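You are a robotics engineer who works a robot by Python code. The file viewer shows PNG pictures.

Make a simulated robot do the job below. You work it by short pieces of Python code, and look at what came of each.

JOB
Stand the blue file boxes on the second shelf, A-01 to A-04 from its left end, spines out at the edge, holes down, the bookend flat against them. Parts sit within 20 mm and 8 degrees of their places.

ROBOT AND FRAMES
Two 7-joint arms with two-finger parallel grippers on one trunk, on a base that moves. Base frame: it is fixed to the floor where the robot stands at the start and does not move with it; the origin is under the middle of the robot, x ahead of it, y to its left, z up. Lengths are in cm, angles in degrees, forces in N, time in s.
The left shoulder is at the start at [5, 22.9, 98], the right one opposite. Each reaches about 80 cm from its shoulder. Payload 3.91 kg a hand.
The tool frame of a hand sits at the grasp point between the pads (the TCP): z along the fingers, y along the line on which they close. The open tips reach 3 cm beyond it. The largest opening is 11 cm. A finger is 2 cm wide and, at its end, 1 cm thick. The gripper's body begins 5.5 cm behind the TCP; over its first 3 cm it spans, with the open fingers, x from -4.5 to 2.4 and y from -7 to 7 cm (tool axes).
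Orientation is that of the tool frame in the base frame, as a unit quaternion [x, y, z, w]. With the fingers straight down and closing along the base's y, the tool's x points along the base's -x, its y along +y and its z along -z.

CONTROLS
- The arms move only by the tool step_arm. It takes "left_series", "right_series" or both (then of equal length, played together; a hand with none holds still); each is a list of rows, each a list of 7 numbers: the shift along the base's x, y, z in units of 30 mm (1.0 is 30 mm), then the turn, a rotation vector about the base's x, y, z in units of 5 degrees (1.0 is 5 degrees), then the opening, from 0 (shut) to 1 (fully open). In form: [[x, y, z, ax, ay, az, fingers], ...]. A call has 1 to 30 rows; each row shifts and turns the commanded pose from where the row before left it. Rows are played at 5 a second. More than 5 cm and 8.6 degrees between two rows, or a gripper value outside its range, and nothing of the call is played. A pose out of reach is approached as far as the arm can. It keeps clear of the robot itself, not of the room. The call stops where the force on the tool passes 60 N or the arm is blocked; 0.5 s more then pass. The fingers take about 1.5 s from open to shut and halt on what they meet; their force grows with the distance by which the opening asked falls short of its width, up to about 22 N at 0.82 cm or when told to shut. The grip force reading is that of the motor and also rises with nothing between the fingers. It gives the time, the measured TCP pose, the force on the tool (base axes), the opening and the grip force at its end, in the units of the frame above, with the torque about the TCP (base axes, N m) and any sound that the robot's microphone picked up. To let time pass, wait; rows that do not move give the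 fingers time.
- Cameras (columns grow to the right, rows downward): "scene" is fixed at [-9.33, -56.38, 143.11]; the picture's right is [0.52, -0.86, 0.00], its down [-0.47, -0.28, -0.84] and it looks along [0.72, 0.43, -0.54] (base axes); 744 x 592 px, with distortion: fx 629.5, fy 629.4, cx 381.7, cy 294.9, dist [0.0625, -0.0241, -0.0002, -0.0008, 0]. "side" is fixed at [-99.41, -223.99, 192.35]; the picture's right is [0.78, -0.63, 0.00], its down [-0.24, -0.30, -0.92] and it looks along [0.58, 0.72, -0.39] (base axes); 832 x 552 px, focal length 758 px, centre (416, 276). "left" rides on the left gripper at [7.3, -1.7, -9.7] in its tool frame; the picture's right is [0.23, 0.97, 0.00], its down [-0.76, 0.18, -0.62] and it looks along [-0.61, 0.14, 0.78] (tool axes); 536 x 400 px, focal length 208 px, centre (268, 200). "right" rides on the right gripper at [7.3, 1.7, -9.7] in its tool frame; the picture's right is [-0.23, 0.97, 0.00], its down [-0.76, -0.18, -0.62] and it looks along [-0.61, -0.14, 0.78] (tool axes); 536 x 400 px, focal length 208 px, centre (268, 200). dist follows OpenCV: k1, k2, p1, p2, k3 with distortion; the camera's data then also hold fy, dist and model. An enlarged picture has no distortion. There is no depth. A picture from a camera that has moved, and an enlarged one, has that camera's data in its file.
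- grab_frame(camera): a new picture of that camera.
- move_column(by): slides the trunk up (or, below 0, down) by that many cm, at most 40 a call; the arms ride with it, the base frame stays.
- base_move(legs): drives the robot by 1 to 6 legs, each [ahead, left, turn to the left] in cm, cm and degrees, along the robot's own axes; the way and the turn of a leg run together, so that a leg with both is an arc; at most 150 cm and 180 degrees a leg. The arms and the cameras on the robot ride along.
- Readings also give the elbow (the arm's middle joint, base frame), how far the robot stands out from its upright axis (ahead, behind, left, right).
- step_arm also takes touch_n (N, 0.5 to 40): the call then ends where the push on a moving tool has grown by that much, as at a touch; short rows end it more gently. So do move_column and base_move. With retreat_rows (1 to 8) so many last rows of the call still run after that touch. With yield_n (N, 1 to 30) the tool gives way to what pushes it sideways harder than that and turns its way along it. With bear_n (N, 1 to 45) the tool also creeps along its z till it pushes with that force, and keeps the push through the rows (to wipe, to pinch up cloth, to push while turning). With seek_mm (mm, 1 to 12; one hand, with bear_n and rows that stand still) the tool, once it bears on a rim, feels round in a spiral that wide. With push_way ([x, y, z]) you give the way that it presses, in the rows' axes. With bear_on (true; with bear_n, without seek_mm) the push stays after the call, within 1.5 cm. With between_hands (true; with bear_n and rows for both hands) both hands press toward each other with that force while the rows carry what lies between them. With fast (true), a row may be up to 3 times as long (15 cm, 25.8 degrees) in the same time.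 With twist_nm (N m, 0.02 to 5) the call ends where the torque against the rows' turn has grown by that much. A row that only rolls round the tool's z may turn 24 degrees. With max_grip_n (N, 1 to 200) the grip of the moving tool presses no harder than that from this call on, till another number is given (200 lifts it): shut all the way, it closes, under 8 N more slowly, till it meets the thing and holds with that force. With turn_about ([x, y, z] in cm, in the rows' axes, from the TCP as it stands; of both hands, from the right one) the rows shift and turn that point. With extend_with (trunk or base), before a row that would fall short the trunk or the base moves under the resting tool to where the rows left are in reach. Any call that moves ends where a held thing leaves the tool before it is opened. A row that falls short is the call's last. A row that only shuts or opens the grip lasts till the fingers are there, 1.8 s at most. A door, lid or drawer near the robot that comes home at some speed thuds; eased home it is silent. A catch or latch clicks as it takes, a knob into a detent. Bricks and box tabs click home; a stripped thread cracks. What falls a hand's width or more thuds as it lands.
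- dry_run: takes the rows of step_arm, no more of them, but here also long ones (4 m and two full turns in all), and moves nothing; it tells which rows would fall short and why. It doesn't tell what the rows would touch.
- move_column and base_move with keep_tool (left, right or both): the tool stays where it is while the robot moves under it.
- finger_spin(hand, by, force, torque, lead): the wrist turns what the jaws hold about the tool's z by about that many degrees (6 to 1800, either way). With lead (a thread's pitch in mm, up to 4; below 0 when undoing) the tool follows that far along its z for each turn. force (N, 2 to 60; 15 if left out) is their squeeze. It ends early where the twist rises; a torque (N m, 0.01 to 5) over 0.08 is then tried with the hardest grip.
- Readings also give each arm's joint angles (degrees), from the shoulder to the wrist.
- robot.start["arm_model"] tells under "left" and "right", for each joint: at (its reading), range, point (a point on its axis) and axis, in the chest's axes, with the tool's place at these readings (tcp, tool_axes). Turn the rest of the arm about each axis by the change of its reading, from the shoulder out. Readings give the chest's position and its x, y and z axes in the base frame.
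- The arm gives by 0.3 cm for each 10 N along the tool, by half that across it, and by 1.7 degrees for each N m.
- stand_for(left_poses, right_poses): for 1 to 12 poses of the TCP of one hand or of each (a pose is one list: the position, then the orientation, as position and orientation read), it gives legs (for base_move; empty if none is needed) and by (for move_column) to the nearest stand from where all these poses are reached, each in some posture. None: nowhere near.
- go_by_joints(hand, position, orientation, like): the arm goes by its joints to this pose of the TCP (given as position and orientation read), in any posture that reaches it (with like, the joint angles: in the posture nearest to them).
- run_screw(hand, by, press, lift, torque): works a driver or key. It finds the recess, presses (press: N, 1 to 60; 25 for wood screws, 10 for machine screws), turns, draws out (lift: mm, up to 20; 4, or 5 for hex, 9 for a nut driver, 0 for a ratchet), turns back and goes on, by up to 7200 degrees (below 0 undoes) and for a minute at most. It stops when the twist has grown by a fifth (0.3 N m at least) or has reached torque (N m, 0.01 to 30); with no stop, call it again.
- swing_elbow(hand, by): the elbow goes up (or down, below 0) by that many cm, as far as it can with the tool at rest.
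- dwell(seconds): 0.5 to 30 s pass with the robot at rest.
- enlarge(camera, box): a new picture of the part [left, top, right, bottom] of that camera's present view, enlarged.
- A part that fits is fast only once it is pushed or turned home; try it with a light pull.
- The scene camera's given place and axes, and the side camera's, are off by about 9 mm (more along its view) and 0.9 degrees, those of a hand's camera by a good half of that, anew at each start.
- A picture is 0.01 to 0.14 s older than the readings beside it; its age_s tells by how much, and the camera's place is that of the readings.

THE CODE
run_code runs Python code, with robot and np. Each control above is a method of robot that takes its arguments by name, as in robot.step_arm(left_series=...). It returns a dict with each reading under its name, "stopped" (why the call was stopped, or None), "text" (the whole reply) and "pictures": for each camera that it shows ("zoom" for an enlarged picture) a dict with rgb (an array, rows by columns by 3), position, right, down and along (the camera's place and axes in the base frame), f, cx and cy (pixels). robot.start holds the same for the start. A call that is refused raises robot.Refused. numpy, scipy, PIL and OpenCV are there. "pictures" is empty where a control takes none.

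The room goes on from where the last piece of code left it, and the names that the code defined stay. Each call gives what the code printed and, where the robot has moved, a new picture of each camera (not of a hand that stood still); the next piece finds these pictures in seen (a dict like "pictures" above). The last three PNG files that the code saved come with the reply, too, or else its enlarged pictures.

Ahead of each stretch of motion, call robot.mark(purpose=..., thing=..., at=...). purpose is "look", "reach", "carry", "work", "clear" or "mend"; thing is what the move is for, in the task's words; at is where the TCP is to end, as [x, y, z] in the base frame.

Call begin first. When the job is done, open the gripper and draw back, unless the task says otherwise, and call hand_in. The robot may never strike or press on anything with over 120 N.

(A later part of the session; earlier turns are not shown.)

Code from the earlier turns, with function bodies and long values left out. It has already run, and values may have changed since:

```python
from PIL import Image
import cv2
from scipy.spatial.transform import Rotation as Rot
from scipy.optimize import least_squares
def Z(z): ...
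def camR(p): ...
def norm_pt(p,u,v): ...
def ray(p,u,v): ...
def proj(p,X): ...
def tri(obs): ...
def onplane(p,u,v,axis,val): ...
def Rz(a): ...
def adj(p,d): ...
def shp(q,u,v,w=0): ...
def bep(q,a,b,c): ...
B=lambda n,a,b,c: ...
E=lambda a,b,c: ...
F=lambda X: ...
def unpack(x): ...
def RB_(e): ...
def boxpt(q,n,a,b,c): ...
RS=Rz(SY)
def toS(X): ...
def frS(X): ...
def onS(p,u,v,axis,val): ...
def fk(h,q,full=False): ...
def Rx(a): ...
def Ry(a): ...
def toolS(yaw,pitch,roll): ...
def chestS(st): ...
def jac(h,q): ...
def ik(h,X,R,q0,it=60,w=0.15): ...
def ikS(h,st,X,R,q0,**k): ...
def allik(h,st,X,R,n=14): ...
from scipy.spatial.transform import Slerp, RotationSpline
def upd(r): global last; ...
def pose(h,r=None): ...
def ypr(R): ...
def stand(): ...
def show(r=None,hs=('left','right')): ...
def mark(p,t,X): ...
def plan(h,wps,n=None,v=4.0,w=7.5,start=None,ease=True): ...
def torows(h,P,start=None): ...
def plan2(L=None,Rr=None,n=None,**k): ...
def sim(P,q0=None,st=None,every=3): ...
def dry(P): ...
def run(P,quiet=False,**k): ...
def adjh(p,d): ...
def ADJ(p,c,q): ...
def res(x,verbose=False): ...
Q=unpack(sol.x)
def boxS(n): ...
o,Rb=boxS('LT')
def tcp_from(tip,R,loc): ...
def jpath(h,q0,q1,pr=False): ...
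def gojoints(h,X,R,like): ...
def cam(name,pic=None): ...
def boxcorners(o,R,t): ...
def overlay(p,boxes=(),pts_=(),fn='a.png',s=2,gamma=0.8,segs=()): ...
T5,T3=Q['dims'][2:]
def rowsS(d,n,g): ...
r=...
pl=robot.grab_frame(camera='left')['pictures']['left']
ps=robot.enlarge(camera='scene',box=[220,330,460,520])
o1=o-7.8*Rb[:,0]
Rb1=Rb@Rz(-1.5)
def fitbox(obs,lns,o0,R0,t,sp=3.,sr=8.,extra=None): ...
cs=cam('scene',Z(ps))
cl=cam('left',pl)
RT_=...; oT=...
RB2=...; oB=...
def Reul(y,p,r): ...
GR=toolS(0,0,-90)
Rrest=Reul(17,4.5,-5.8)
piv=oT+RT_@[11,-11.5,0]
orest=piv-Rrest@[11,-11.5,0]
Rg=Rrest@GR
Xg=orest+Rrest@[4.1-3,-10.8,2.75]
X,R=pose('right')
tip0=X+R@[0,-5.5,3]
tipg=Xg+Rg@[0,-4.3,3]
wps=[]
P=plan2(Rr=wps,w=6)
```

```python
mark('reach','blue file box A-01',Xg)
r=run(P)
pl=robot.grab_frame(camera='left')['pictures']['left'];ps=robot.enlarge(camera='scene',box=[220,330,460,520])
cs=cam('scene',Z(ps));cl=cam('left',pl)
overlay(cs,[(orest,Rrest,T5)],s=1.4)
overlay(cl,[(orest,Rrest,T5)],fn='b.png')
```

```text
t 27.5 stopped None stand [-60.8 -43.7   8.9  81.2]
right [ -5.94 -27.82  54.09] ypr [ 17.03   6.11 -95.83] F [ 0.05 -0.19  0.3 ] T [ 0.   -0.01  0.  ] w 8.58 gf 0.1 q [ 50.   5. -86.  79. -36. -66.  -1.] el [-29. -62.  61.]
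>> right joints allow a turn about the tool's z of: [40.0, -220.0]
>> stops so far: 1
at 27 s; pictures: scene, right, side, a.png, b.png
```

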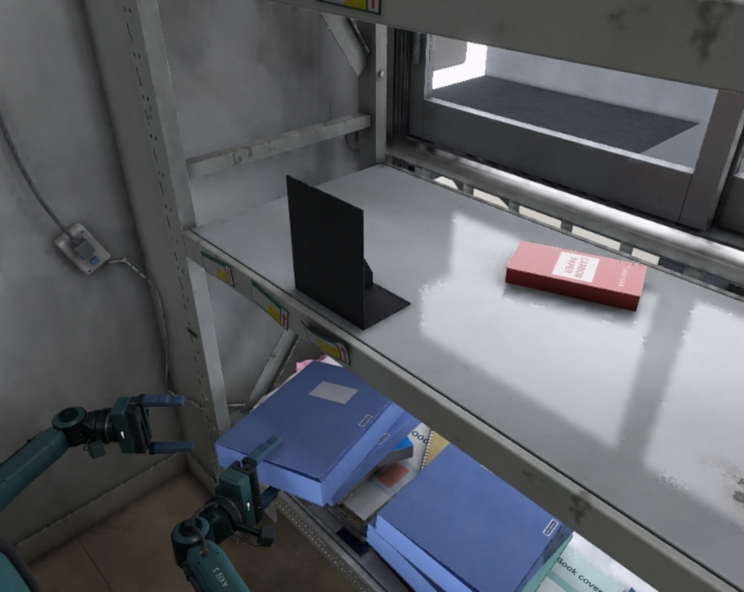

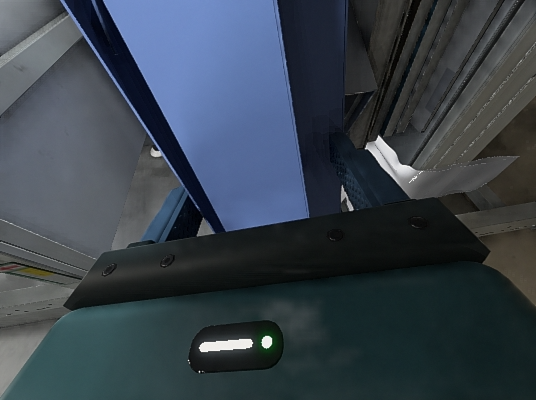

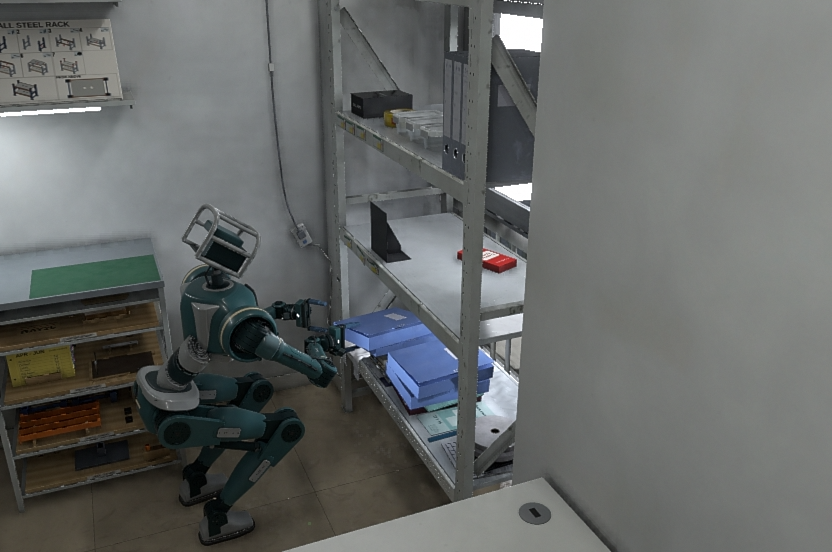

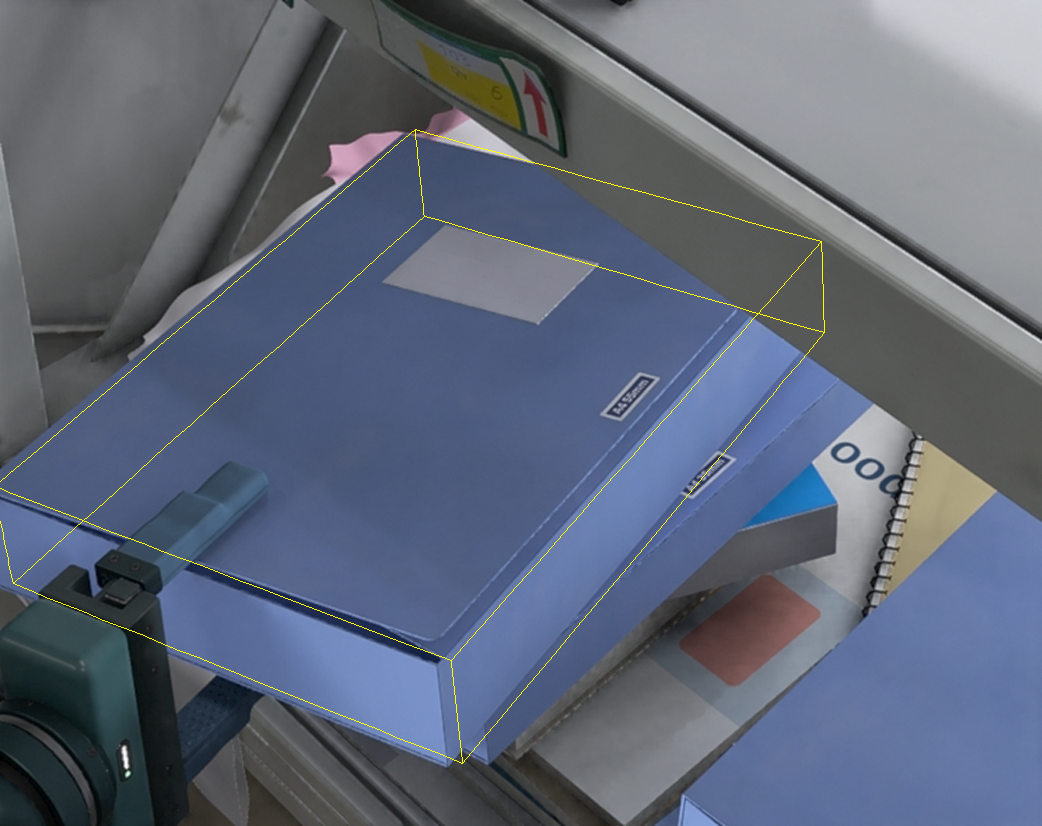

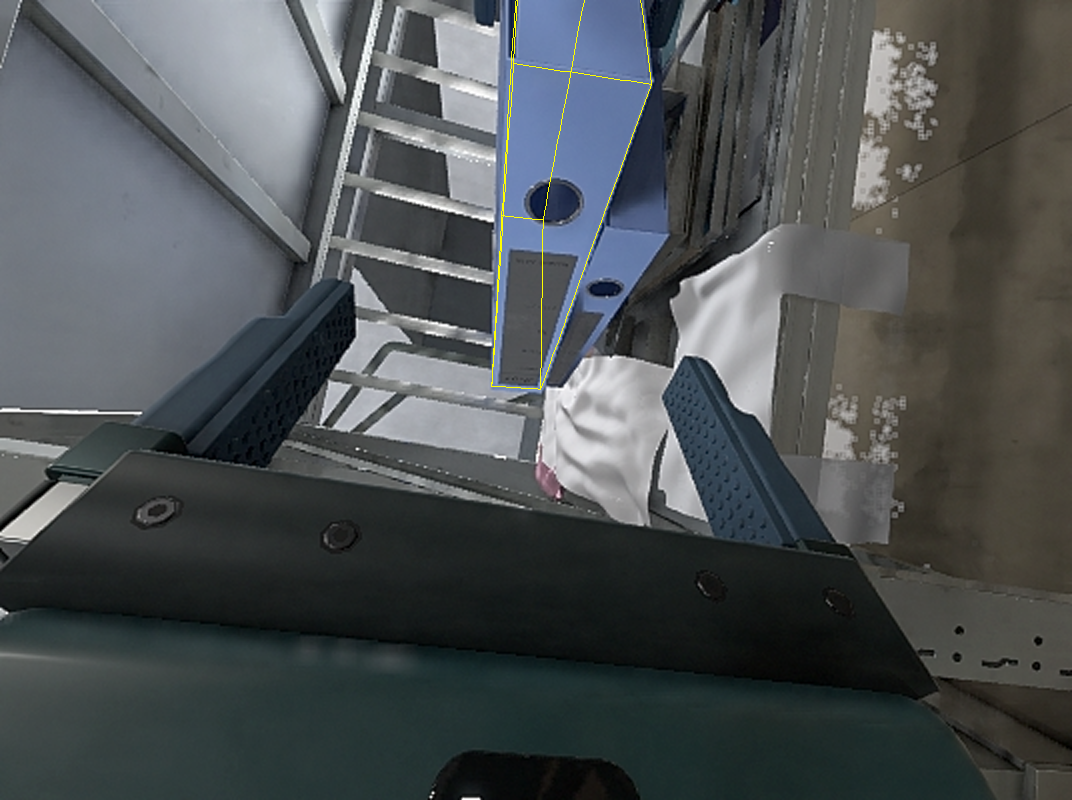

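```python
def hold(h,g,n=1): return [[0,0,0,0,0,0,g]]*n
P=plan2(Rr=[(Xg,Rg,0.6)],n=2,ease=False);P['right']+=[(Xg,Rg,0.0)]
r=run(P)
X,R=pose('right')
mark('carry','blue file box A-01',Xg+[-2,0,1.5])
Rl=Reul(17,1,-3)@GR
P=plan2(Rr=[(X+[-2,-0.6,1.5],Rl,0)],n=5);P['right']+=[P['right'][-1]]*3
r=run(P)
pl=robot.grab_frame(camera='left')['pictures']['left'];cl=cam('left',pl)
relo=(orest-Xg)@Rg; relR=Rg.T@Rrest
X,R=pose('right');overlay(cl,[(X+R@relo,R@relR,T5)],fn='b.png')
```

```text
t 29.3 stopped None stand [-60.8 -43.7   8.9  81.2]
right [ -5.85 -27.75  54.59] ypr [ 16.71   4.43 -95.8 ] F [ 0.96 -0.46 -0.6 ] T [-0.01 -0.04  0.1 ] w 5.46 gf 21.3 q [ 50.   5. -86.  78. -38. -67.   0.] el [-29. -62.  61.]
>> right joints allow a turn about the tool's z of: [50.0, -220.0]
>> heard: thud
>> stops so far: 1
t 31.0 stopped None stand [-60.7 -43.6   8.9  81. ]
right [ -7.8  -28.33  56.08] ypr [ 17.09   0.67 -93.03] F [ 0.15 -0.17 -1.4 ] T [-0.14  0.26 -0.01] w 5.46 gf 22.0 q [ 49.   7. -87.  84. -42. -70.   3.] el [-29. -64.  61.]
>> right joints allow a turn about the tool's z of: [40.0, -220.0]
>> stops so far: 1
at 31 s; pictures: scene, right, side, b.png
```

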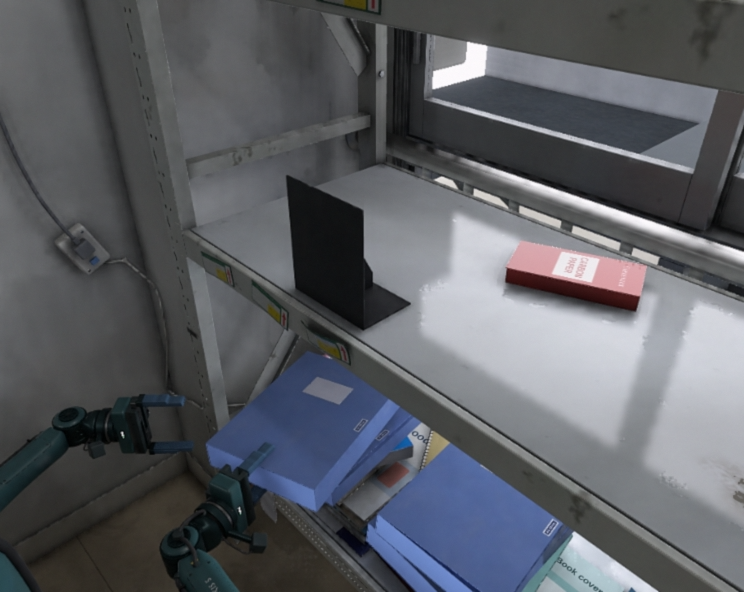

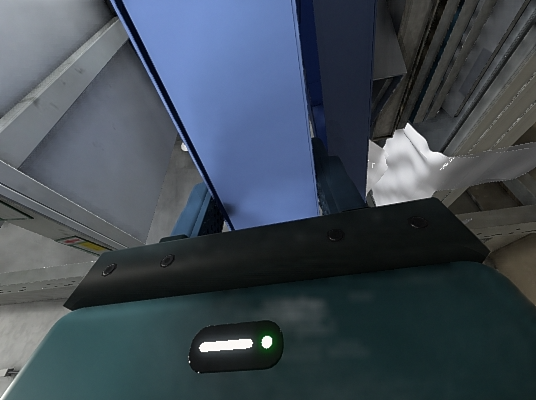

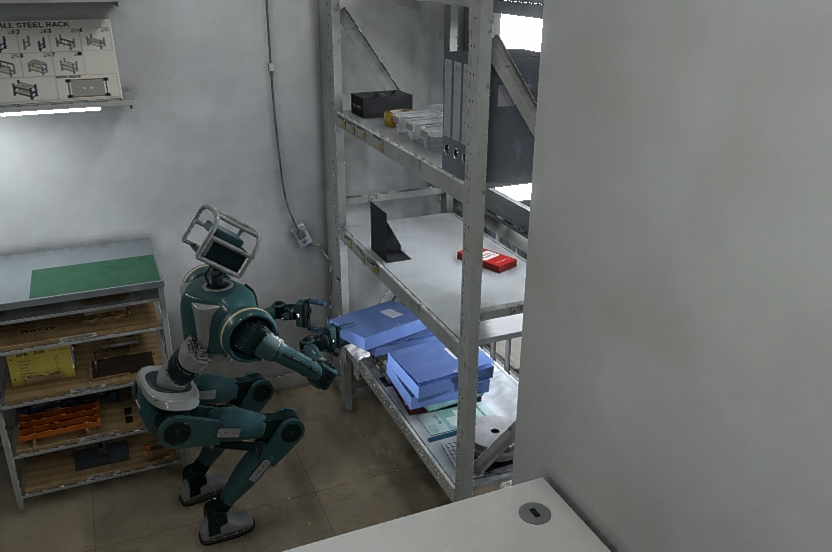

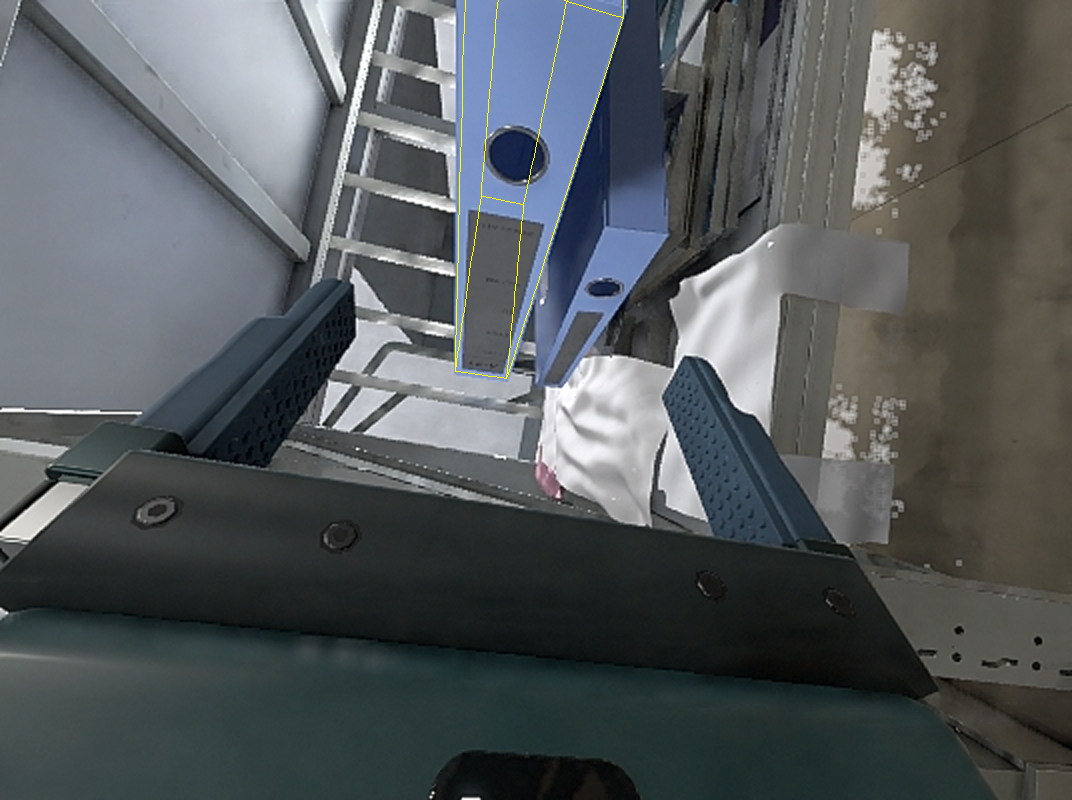

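```python
zl=robot.enlarge(camera='left', box=[245,140,335,207])
im=cv2.rotate(Z(zl)['rgb'],cv2.ROTATE_180)
im=np.clip((im/255.)**0.7*255*1.2,0,255).astype(np.uint8)
Image.fromarray(im[60:220,240:380]).resize((700,1280),Image.LANCZOS).save('a.png')
```

```text
at 31 s; pictures: a.png
```

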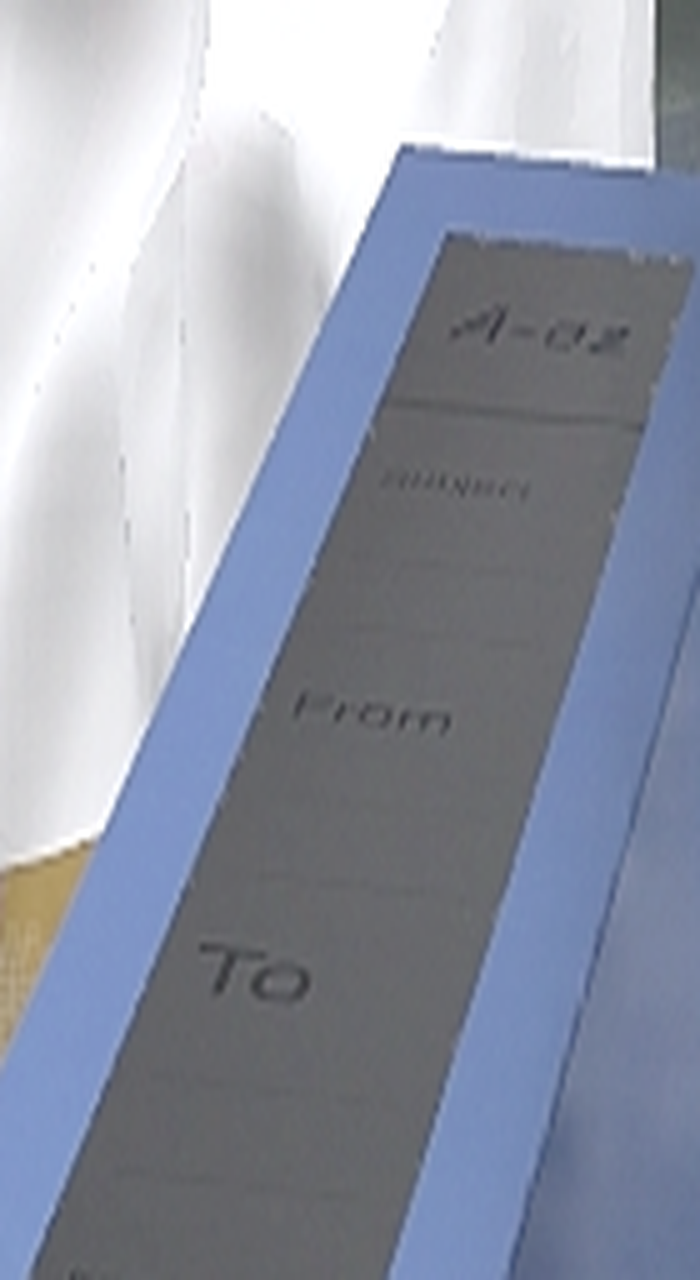

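```python
zz=robot.enlarge(camera='left', box=[310,160,450,290])
p=cam('left',Z(zz));X,R=pose('left')
segs=[]
for y in(5.5,6.5,7.0,7.5): segs.append((X+R@[1,y,3],X+R@[1,y,-5.5]))
for z in(3,2,1,0,-1,-2,-3,-4,-5): segs.append((X+R@[1,5.5,z],X+R@[1,7.5,z]))
overlay(p,segs=segs,s=2,gamma=0.6)
```

```text
at 31 s; pictures: a.png
```

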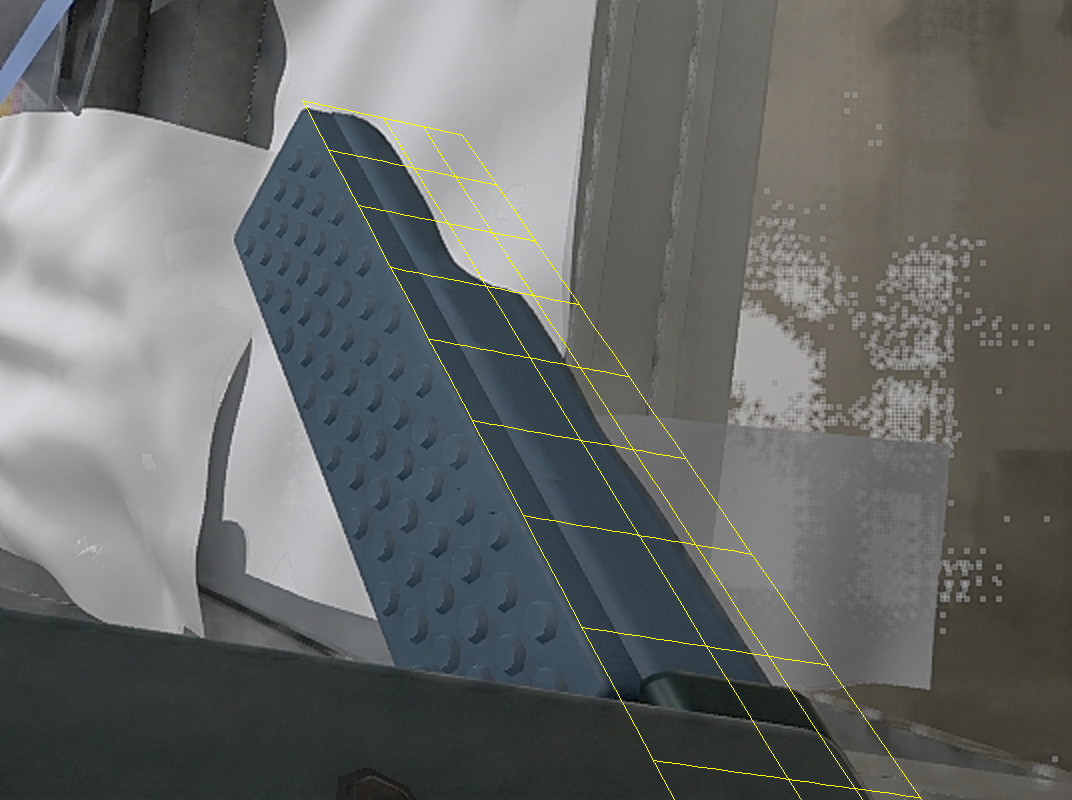

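```python
LL,WW=31.8,23.7; T5=5.5; T3=3.5
GL=toolS(-90,0,-90)
def boxpts(o,R,t,n=9):
    g=np.array([[a*LL,-b*WW,c*t] for a in np.linspace(0,1,n+4) for b in np.linspace(0,1,n) for c in(0,1)]);return o+g@R.T
def handpts(X,R,op,h):
    g=[[x,s*(op/2+y),z] for x in(-1,1) for s in(-1,1) for y,z in((0,3),(.9,3),(0,0),(1.4,0),(0,-2.5),(1.4,-2.5),(0,-5),(1.6,-5))]
    g+=[[x,y,z] for x in(-4.5,2.4) for y in(-7,-3.5,0,3.5,7) for z in(-5.5,-8.5,-11)]
    g+=[[7.3+dx,(-1.7 if h=='left' else 1.7)+dy,-9.7+dz] for dx in(-1.5,3) for dy in(-2,2) for dz in(-3,1)]
    return X+np.array(g)@R.T
def dbox(Pn,lo,hi):
    d=np.maximum(np.array(lo)-Pn,Pn-np.array(hi));return (np.linalg.norm(np.maximum(d,0),axis=1)+np.minimum(d.max(1),0)).min()
def dobb(Pn,o,R,t): return dbox((Pn-o)@R,[0,-WW,0],[LL,0,t])
STATIC={'shelf2':([-1.2,-112,84.7],[50,0,90.2]),'tags':([-2.6,-45,85],[0,-4,90]),'shelf3':([-1.2,-112,132],[50,0,137]),'post':([-1.2,0.1,0],[1.6,7,200]),'bar':([0,0.55,99],[46,3.5,102]),'shelf1':([-1.2,-112,34],[50,0,38.6]),'bookend':([1.9,-44.9,90],[11.8,-29,109])}
OBB={'LB':(oB,RB2,T3),'RT':(*boxS('RT'),7),'RB':(*boxS('RB'),T5)}
def clear(Pn,skip=()):
    d={k:dbox(Pn,*v) for k,v in STATIC.items() if k not in skip};d.update({k:dobb(Pn,*v) for k,v in OBB.items() if k not in skip})
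    c,Rc=chestS(stand());B_=(Pn-c)@Rc
    d['chest']=dbox(B_,[-14,-17,-28],[14,17,12]);d['head']=dbox(B_,[-12,-12,12],[19,12,45]);d['knees']=dbox(B_,[-25,-20,-c[2]],[31,20,45-c[2]])
    k=min(d,key=d.get);return k,round(float(d[k]),1)
def check(P,held=None,skip=(),every=1):
    for h,p in P.items():
        s=[]
        for i,(x,r,g) in enumerate(p):
            e=[i,clear(handpts(x,r,g*11 if g>0 else (held[3] if held else 0),h),skip)]
            if held and held[0]==h: e.append(clear(boxpts(x+r@held[1],r@held[2],held[3]),skip))
            s.append(e)
        print(h,*s[::every],sep='\n  ' if len(s)<0 else ' ')
X,R=pose('right')
Rh=Reul(45,0,0);XhR=np.array([-18,-42,64.]);RhR=Rh@relR.T
oh=XhR+RhR@relo
XgL=oh+Rh@[16.3,-2.0,T5/2];RgL=Rh@GL;print(oh,XgL)
P=plan2(Rr=[((-14,-34,60),Reul(28,0,0)@relR.T,0),(XhR,RhR,0)],L=[((-19,-11,59),toolS(-44,0,-90),0.95),(XgL+Rh@[0,7.5,0],RgL,0.85)],v=3,w=5)
check(P,('right',relo,relR,T5))
for (xl,rl,g),(xr,rr,_) in zip(P['left'],P['right']): print(round(dobb(handpts(xl,rl,g*11,'left'),xr+rr@relo,rr@relR,T5),1),end=' ')
print();sim(P);dry(P)
```

```text
[-26.41 -35.14  61.25] [-13.47 -25.03  64.  ]
left [0, ('LB', 10.7)] [1, ('LB', 11.5)] [2, ('LB', 12.1)] [3, ('LB', 12.4)] [4, ('LB', 12.5)] [5, ('LB', 13.2)] [6, ('knees', 14.0)] [7, ('knees', 14.0)]
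right [0, ('LB', 3.7), ('LB', 1.7)] [1, ('LB', 6.2), ('LB', 2.6)] [2, ('LB', 8.4), ('LB', 3.6)] [3, ('knees', 9.3), ('LB', 4.6)] [4, ('knees', 9.7), ('LB', 5.7)] [5, ('knees', 10.5), ('RT', 6.7)] [6, ('knees', 11.5), ('RT', 6.6)] [7, ('knees', 12.0), ('RT', 6.7)]
9.9 9.9 9.6 8.8 7.4 5.7 4.0 3.2 
left 2 [-18.38  -9.13  57.63] [ -2.  27.  13.  98. 111. -61.  13.] err 0.00 el [-60.  -6.  54.] wr [-32.   4.  58.]
left 5 [-18.96 -15.69  61.89] [ -3.  26.   9. 112. 102. -54.  25.] err 0.00 el [-61.  -7.  53.] wr [-32.  -2.  62.]
left 7 [-18.78 -19.73  64.  ] [ -2.  26.   3. 118.  95. -49.  33.] err 0.00 el [-60.  -7.  53.] wr [-32.  -6.  64.]
right 2 [-12.73 -32.45  59.05] [ 43.  19. -83. 106. -44. -66.  -3.] err 0.00 el [-30. -71.  59.] wr [-30. -41.  59.]
right 5 [-16.68 -38.5   62.4 ] [ 40.  38. -79. 125. -40. -53.  -5.] err 0.00 el [-33. -80.  62.] wr [-32. -50.  62.]
right 7 [-18. -42.  64.] [ 39.  49. -76. 132. -39. -41.  -2.] err 0.00 el [-35. -85.  65.] wr [-31. -55.  64.]
every row is in reach
at 31 s; pictures: scene, side
```

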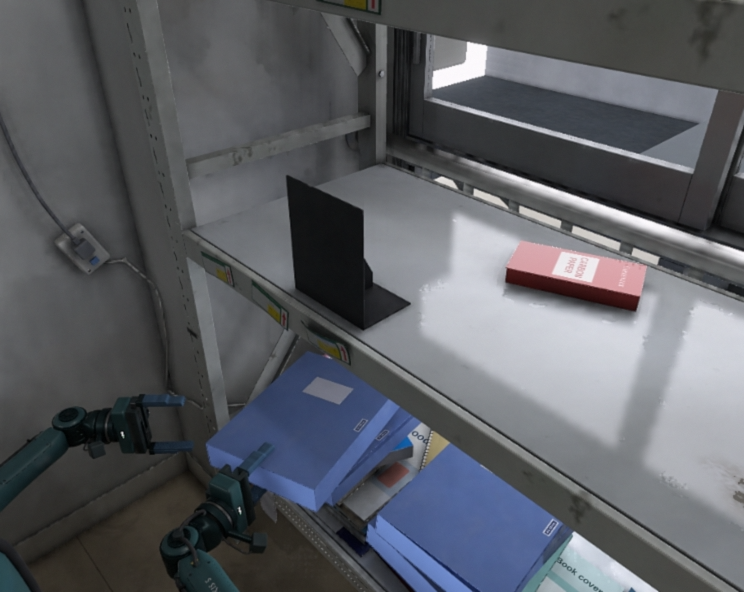

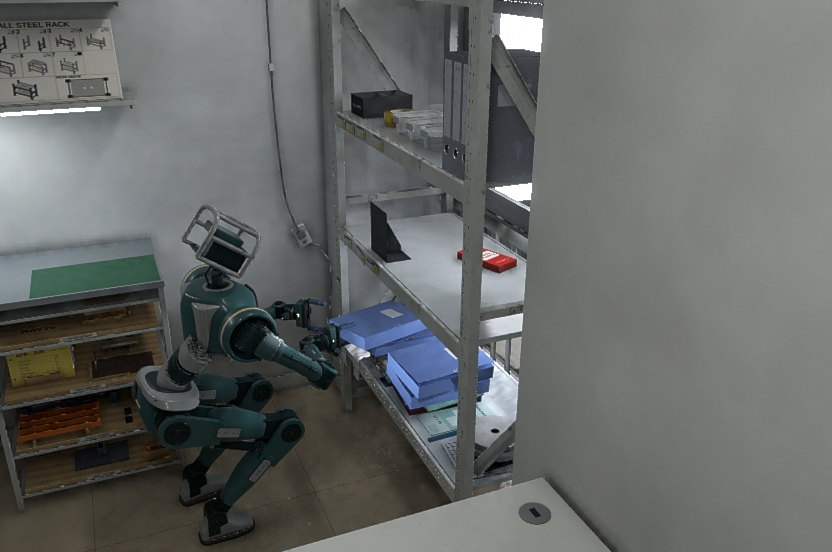

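```python
mark('carry','blue file box A-01',XhR)
r=run(P)
X,R=pose('right');ob,Rb_=X+R@relo,R@relR
ps=robot.enlarge(camera='scene',box=[130,370,400,585]);cs=cam('scene',Z(ps))
pl=robot.grab_frame(camera='left')['pictures']['left'];cl=cam('left',pl)
overlay(cs,[(ob,Rb_,T5)],s=1.4);overlay(cl,[(ob,Rb_,T5)],fn='b.png')
```

```text
t 33.3 stopped None stand [-60.7 -43.6   8.9  81.2]
left [-18.77 -19.77  63.9 ] ypr [-44.82   0.21 -89.86] F [-0.    1.14 -0.3 ] T [0.02 0.01 0.05] w 9.31 gf 0.0 q [ -2.  30.   0. 118.  98. -44.  32.] el [-61.  -5.  54.]
right [-17.97 -42.04  63.99] ypr [ 44.99   0.36 -90.02] F [ 0.24  0.27 -2.6 ] T [-0.16  0.17 -0.04] w 5.46 gf 22.0 q [ 53.  50. -91. 131. -42. -47.   8.] el [-32. -85.  68.]
>> left joints allow a turn about the tool's z of: [200.0, -180.0]
>> right joints allow a turn about the tool's z of: [230.0, -210.0]
>> stops so far: 1
at 33 s; pictures: scene, right, left, side, a.png, b.png
```

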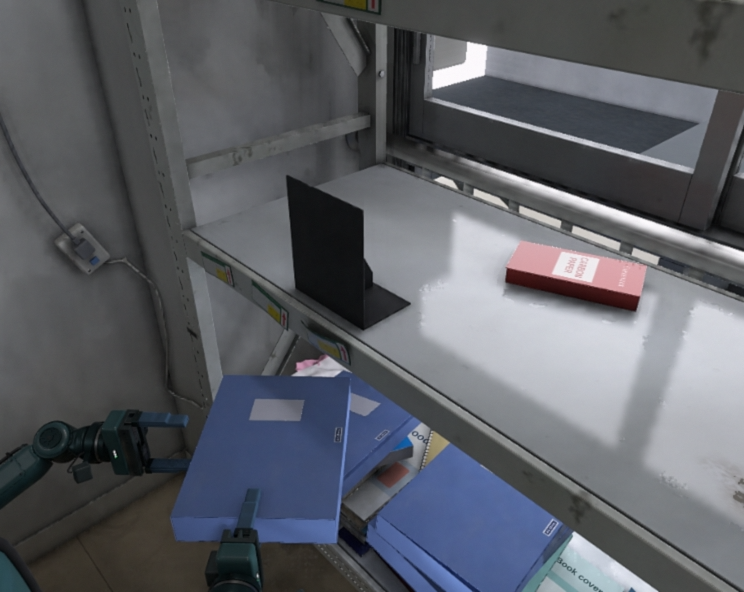

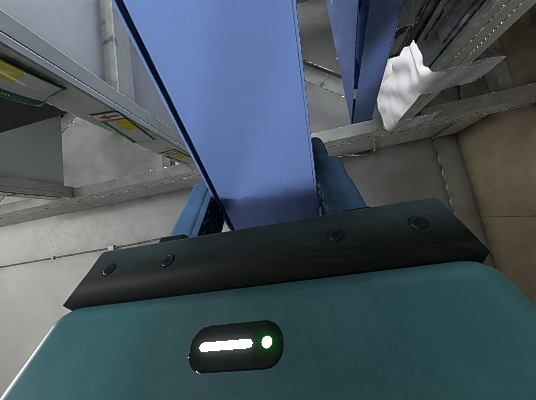

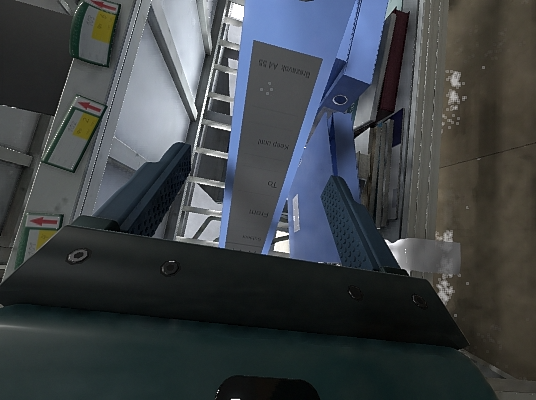

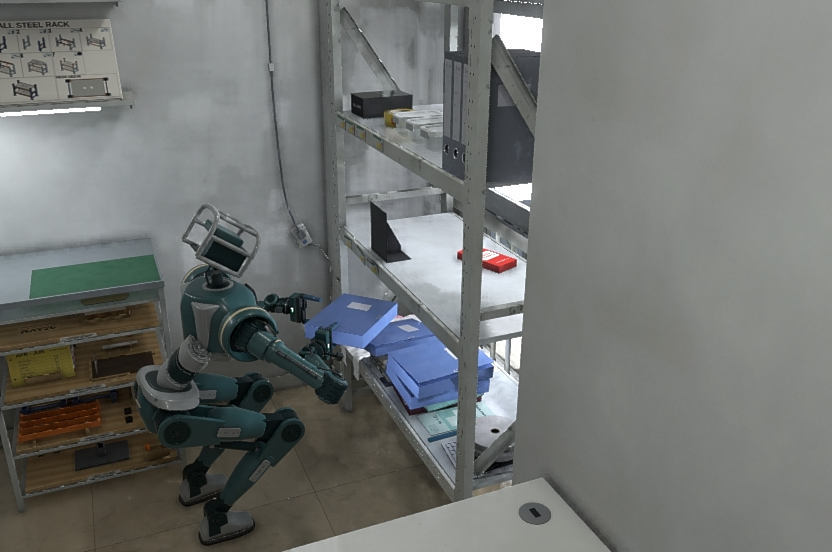

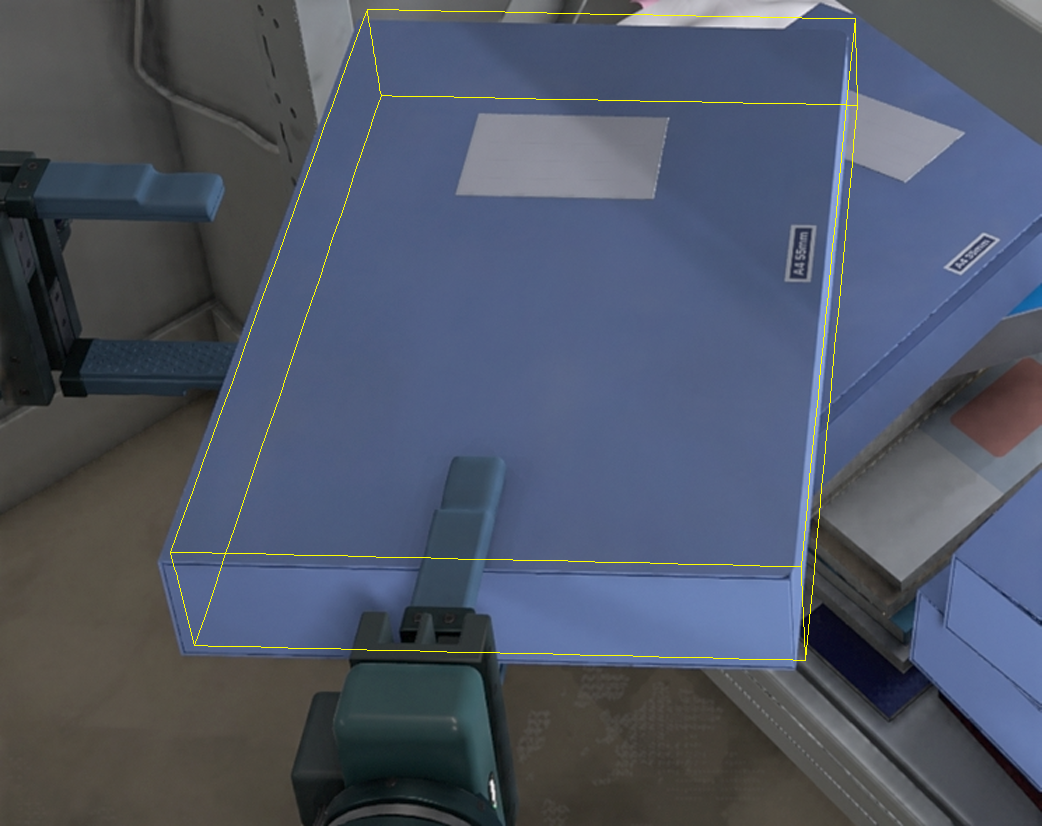

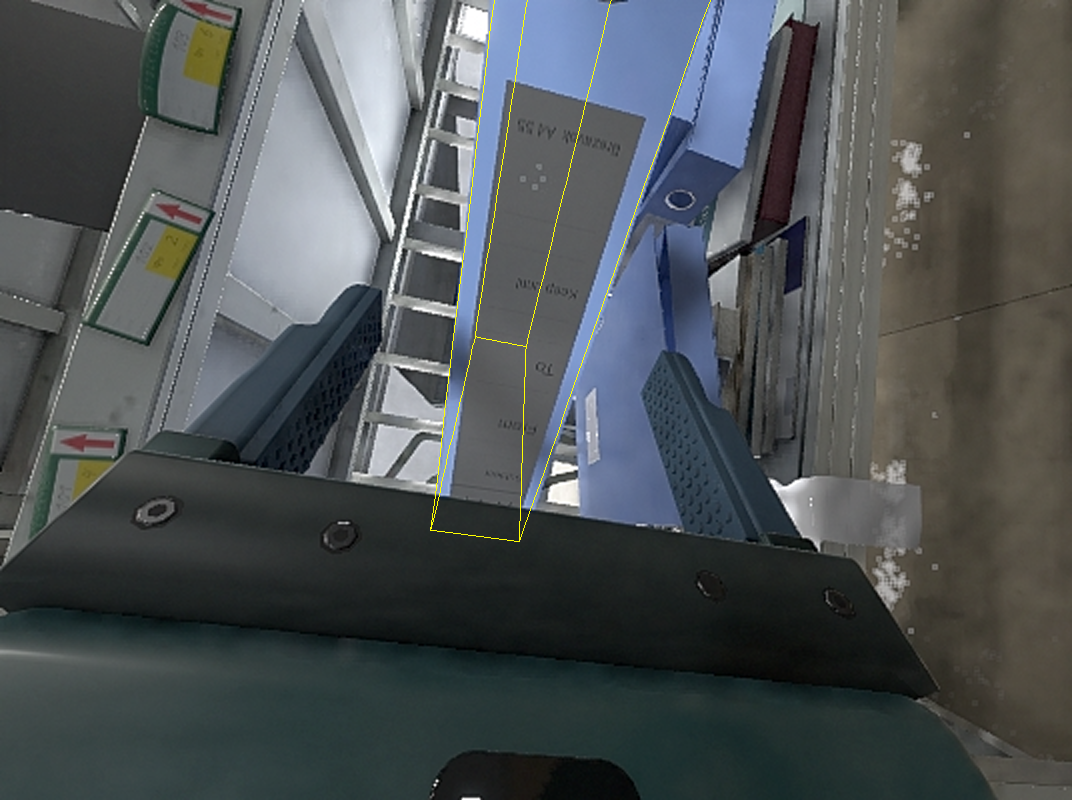

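```python
Q['dims'][:]=[LL,WW,T5,T3]
XL,RL=pose('left')
print((proj(cs,frS([X+R@[1,-2.73-.9,3],X+R@[-1,-2.73-.9,3],XL+RL@[1,-4.65-.9,3],XL+RL@[-1,-4.65-.9,3],XL+RL@[1,-4.65,3]]))+.5)*1.4)
def inhand(h):
    X,R=pose(h)
    return lambda t:(lambda o,Rb:[((X-o)@Rb[:,2]-t/2)/0.1,*(np.cross(Rb[:,2],R[:,1])/0.008)])
ob2,Rb2=fitbox([(cs,1.4,(160,563),(0,0,1)),(cs,1.4,(183,654),(0,0,0)),(cs,1.4,(797,668),(0,1,0)),(cs,1.4,(363,20),(1,0,1)),(cs,1.4,(849,30),(1,1,1))],
 [(cl,2,(487,0),(0,0,1),(1,0,1)),(cl,2,(435,495),(0,0,1),(1,0,1)),(cl,2,(716,0),(0,0,0),(1,0,0)),(cl,2,(535,510),(0,0,0),(1,0,0))],ob,Rb_,T5,extra=inhand('right')(T5))
print((ob2-ob)@Rb_)
```

```text
[[502.33 456.29]
 [450.74 455.13]
 [208.91 207.83]
 [222.05 174.42]
 [212.33 223.3 ]]
o [-26.94 -35.33  61.29] ypr [44.95  0.93  0.06] res [-0.5 -1.7  0.2  0.6  0.5  1.7 -1.7 -0.9  0.5 -0.8  2.   1.3 -0.6  0.1 -0.1 -0.8  1.  -0. ]
[-0.49  0.28  0.05]
at 33 s; pictures: none, as the robot has not moved
```

```python
def takespine(ob,Rb,t,d=2.0,a=16.3):
    Xg=ob+Rb@[a,-d,t/2];Rg=Rb@GL
    mark('reach','blue file box (spine)',Xg)
    P=plan2(L=[(Xg,Rg,(t+2.2)/11)],v=2.5);P['left']+=[(Xg,Rg,0.0)]
    r=run(P);X,R=pose('left');return (ob-X)@R,R.T@Rb
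reloL,relRL=takespine(ob2,Rb2,T5);print(reloL);show(hs=('right',))
ps=robot.enlarge(camera='scene',box=[220,330,460,520]);cs=cam('scene',Z(ps))
```

```text
t 35.5 stopped None stand [-60.7 -43.6   8.9  81.2]
left [-13.86 -25.16  63.62] ypr [-45.33   0.19 -91.04] F [ 0.21 -0.77 -0.4 ] T [ 0.03 -0.02 -0.03] w 5.49 gf 22.2 q [  9.  25. -12. 112.  87. -40.  39.] el [-55.  -7.  54.]
>> left joints allow a turn about the tool's z of: [210.0, -130.0]
>> stops so far: 1
[16.4   2.63 -1.95]
t 35.5 stopped None stand [-60.7 -43.6   8.9  81.2]
right [-17.95 -42.02  63.98] ypr [ 44.88   0.33 -89.91] F [-0.14 -0.25 -1.9 ] T [-0.13  0.21  0.01] w 5.46 gf 21.9 q [ 53.  50. -90. 131. -42. -47.   8.] el [-32. -85.  68.]
>> left joints allow a turn about the tool's z of: [210.0, -130.0]
>> stops so far: 1
at 36 s; pictures: scene, left, side, 069_zoom.png
```

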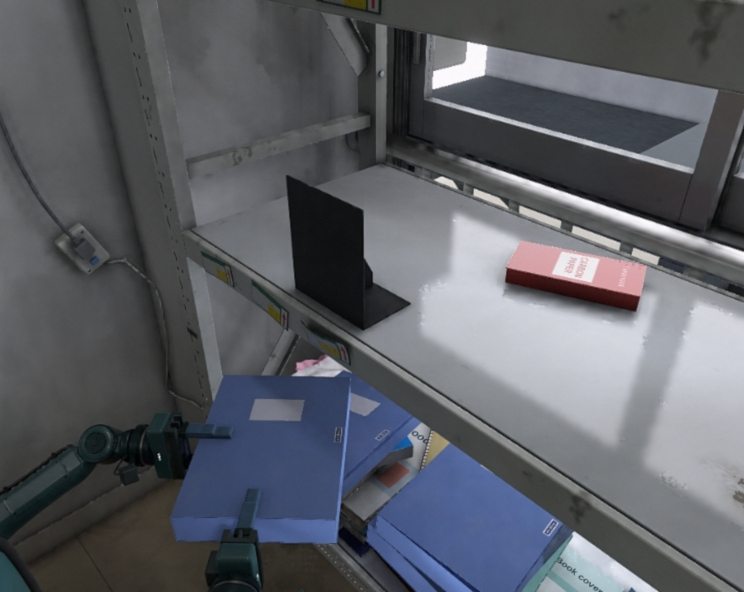

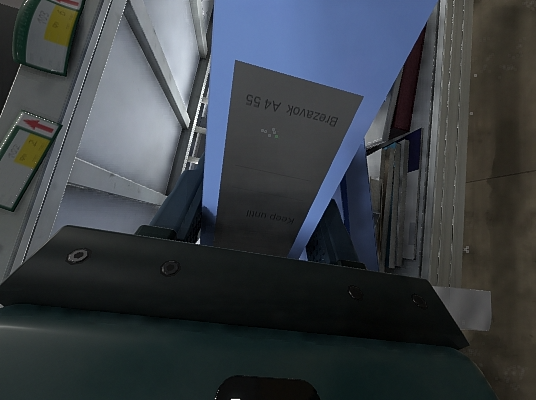

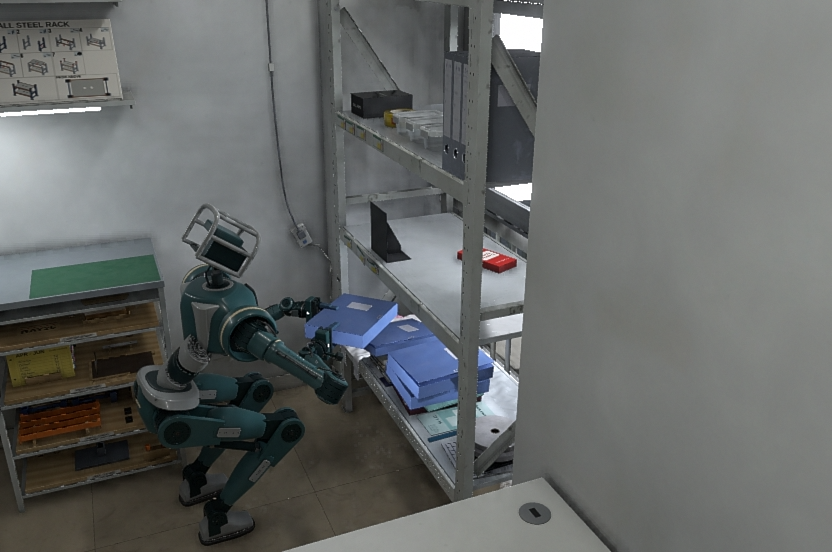

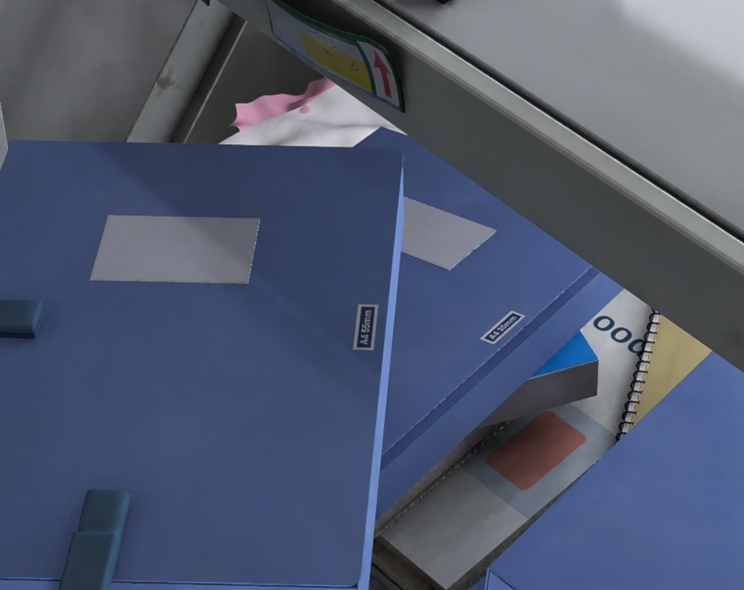

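```python
UP=np.array([[0,-1,0],[0,0,-1.],[1,0,0]])  # box axes (a,b,c) when standing: a up, b towards the robot, c to the right
def leftfor(o,Rb): 
    R=Rb@relRL.T; return o-R@reloL,R
def release_right():
    X,R=pose('right');mark('clear','blue file box',X-6*R[:,2])
    P={'right':[(X,R,0.8)]+plan('right',[(X-6.5*R[:,2]+[0,0,-0.3],R,0.8)],v=2.6)}
    P['right']=[(x,r_,0.8) for x,r_,g in P['right']]
    return run(P)
def liftplan(vleft,t,Rr=None):
    Xe,Re=leftfor(np.array([-28.5,vleft,92.4]),UP)
    W=[((-22,-19.5,68),toolS(-40,0,-62),0),((-28,-0.5*12+0.5*Xe[1]-3,82),toolS(-22,0,-22),0),(Xe+[-1,-0.8,-7],toolS(-5,0,-2),0),(Xe,Re,0)]
    return plan2(L=W,Rr=Rr,v=4,w=6)
r=release_right()
P=liftplan(-2.0,T5)
check(P,('left',reloL,relRL,T5));sim(P);dry(P)
X,R=pose('right');print([round(dobb(handpts(X,R,9,'right'),x+r_@reloL,r_@relRL,T5),1) for x,r_,g in P['left']])
```

```text
t 37.4 stopped None stand [-60.7 -43.6   8.9  81.2]
right [-22.54 -46.61  63.89] ypr [ 44.88   0.33 -89.91] F [ 0.34 -0.11  0.1 ] T [ 0.    0.   -0.03] w 8.8 gf 0.0 q [ 46.  61. -92. 140. -52. -48.  11.] el [-36. -90.  69.]
>> right joints allow a turn about the tool's z of: [290.0, -200.0]
>> stops so far: 1
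left [0, ('LB', 12.7), ('RT', 7.6)] [1, ('LB', 14.3), ('LB', 8.8)] [2, ('chest', 14.8), ('LB', 9.6)] [3, ('chest', 13.3), ('LB', 10.8)] [4, ('chest', 12.3), ('shelf2', 8.4)] [5, ('chest', 11.7), ('shelf2', 6.1)] [6, ('chest', 11.1), ('shelf2', 4.0)] [7, ('chest', 10.8), ('shelf2', 1.7)] [8, ('chest', 10.6), ('tags', -0.2)] [9, ('chest', 10.8), ('tags', 0.4)] [10, ('chest', 11.3), ('tags', 0.3)] [11, ('chest', 12.0), ('tags', 1.7)] [12, ('chest', 13.0), ('tags', 3.0)] [13, ('chest', 13.9), ('tags', 3.3)] [14, ('chest', 14.5), ('tags', 3.7)] [15, ('chest', 15.2), ('tags', 3.6)] [16, ('chest', 15.9), ('tags', 3.5)] [17, ('chest', 17.0), ('tags', 3.3)] [18, ('head', 18.0), ('tags', 2.9)] [19, ('head', 18.2), ('tags', 2.7)] [20, ('head', 18.3), ('tags', 3.3)]
left 2 [-18.34 -22.38  65.3 ] [ -0.  31.  -5. 122.  88. -38.  30.] err 0.00 el [-60.  -4.  55.] wr [-32. -10.  65.]
left 5 [-22.39 -19.11  68.43] [ -9.  36.   6. 131.  89. -37.  19.] err 0.00 el [-64.  -2.  56.] wr [-37.  -7.  69.]
left 8 [-25.61 -15.87  72.91] [-16.  40.  20. 141.  82. -38.  20.] err 0.00 el [-67.  -1.  58.] wr [-42.  -6.  73.]
left 10 [-27.24 -13.73  76.81] [-17.  41.  30. 144.  80. -41.  21.] err 1.44 el [-68.   0.  59.] wr [-44.  -4.  77.]
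left 11 [-27.75 -12.65  79.01] [-16.  43.  35. 144.  79. -43.  21.] err 2.48 el [-67.   1.  60.] wr [-44.  -3.  79.]
left 12 [-27.99 -11.57  81.39] [-14.  45.  39. 144.  78. -46.  22.] err 2.76 el [-66.   2.  60.] wr [-45.  -3.  81.]
left 13 [-27.99 -10.43  84.1 ] [-10.  49.  41. 144.  76. -49.  26.] err 2.45 el [-65.   4.  62.] wr [-45.  -3.  84.]
left 14 [-27.94  -9.19  87.47] [ -5.  56.  44. 144.  75. -52.  31.] err 1.12 el [-63.   6.  65.] wr [-46.  -3.  88.]
left 17 [-27.58  -5.84  99.33] [  9.  81.  45. 133.  77. -56.  38.] err 0.00 el [-62.  11.  78.] wr [-46.  -4.  99.]
left 20 [-26.46  -4.6  108.8 ] [ 11. 103.  44. 119.  82. -52.  41.] err 0.00 el [-64.   9.  90.] wr [-45.  -5. 109.]
left hand would fall short: row 11, 12, 13, 14 (row 11: joint 4 at its end (1 is at the shoulder); short by 1.7 cm and 4.0 degrees; another posture of the arm reaches the last pose; with extend_with the robot looks for a place from which the rows are in reach)
[np.float64(2.3), np.float64(2.0), np.float64(2.2), np.float64(2.6), np.float64(3.2), np.float64(4.1), np.float64(5.2), np.float64(6.6), np.float64(8.5), np.float64(10.8), np.float64(13.0), np.float64(15.3), np.float64(18.0), np.float64(21.0), np.float64(24.2), np.float64(27.9), np.float64(31.7), np.float64(35.6), np.float64(38.9), np.float64(41.7), np.float64(43.0)]
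at 37 s; pictures: scene, right, side
```

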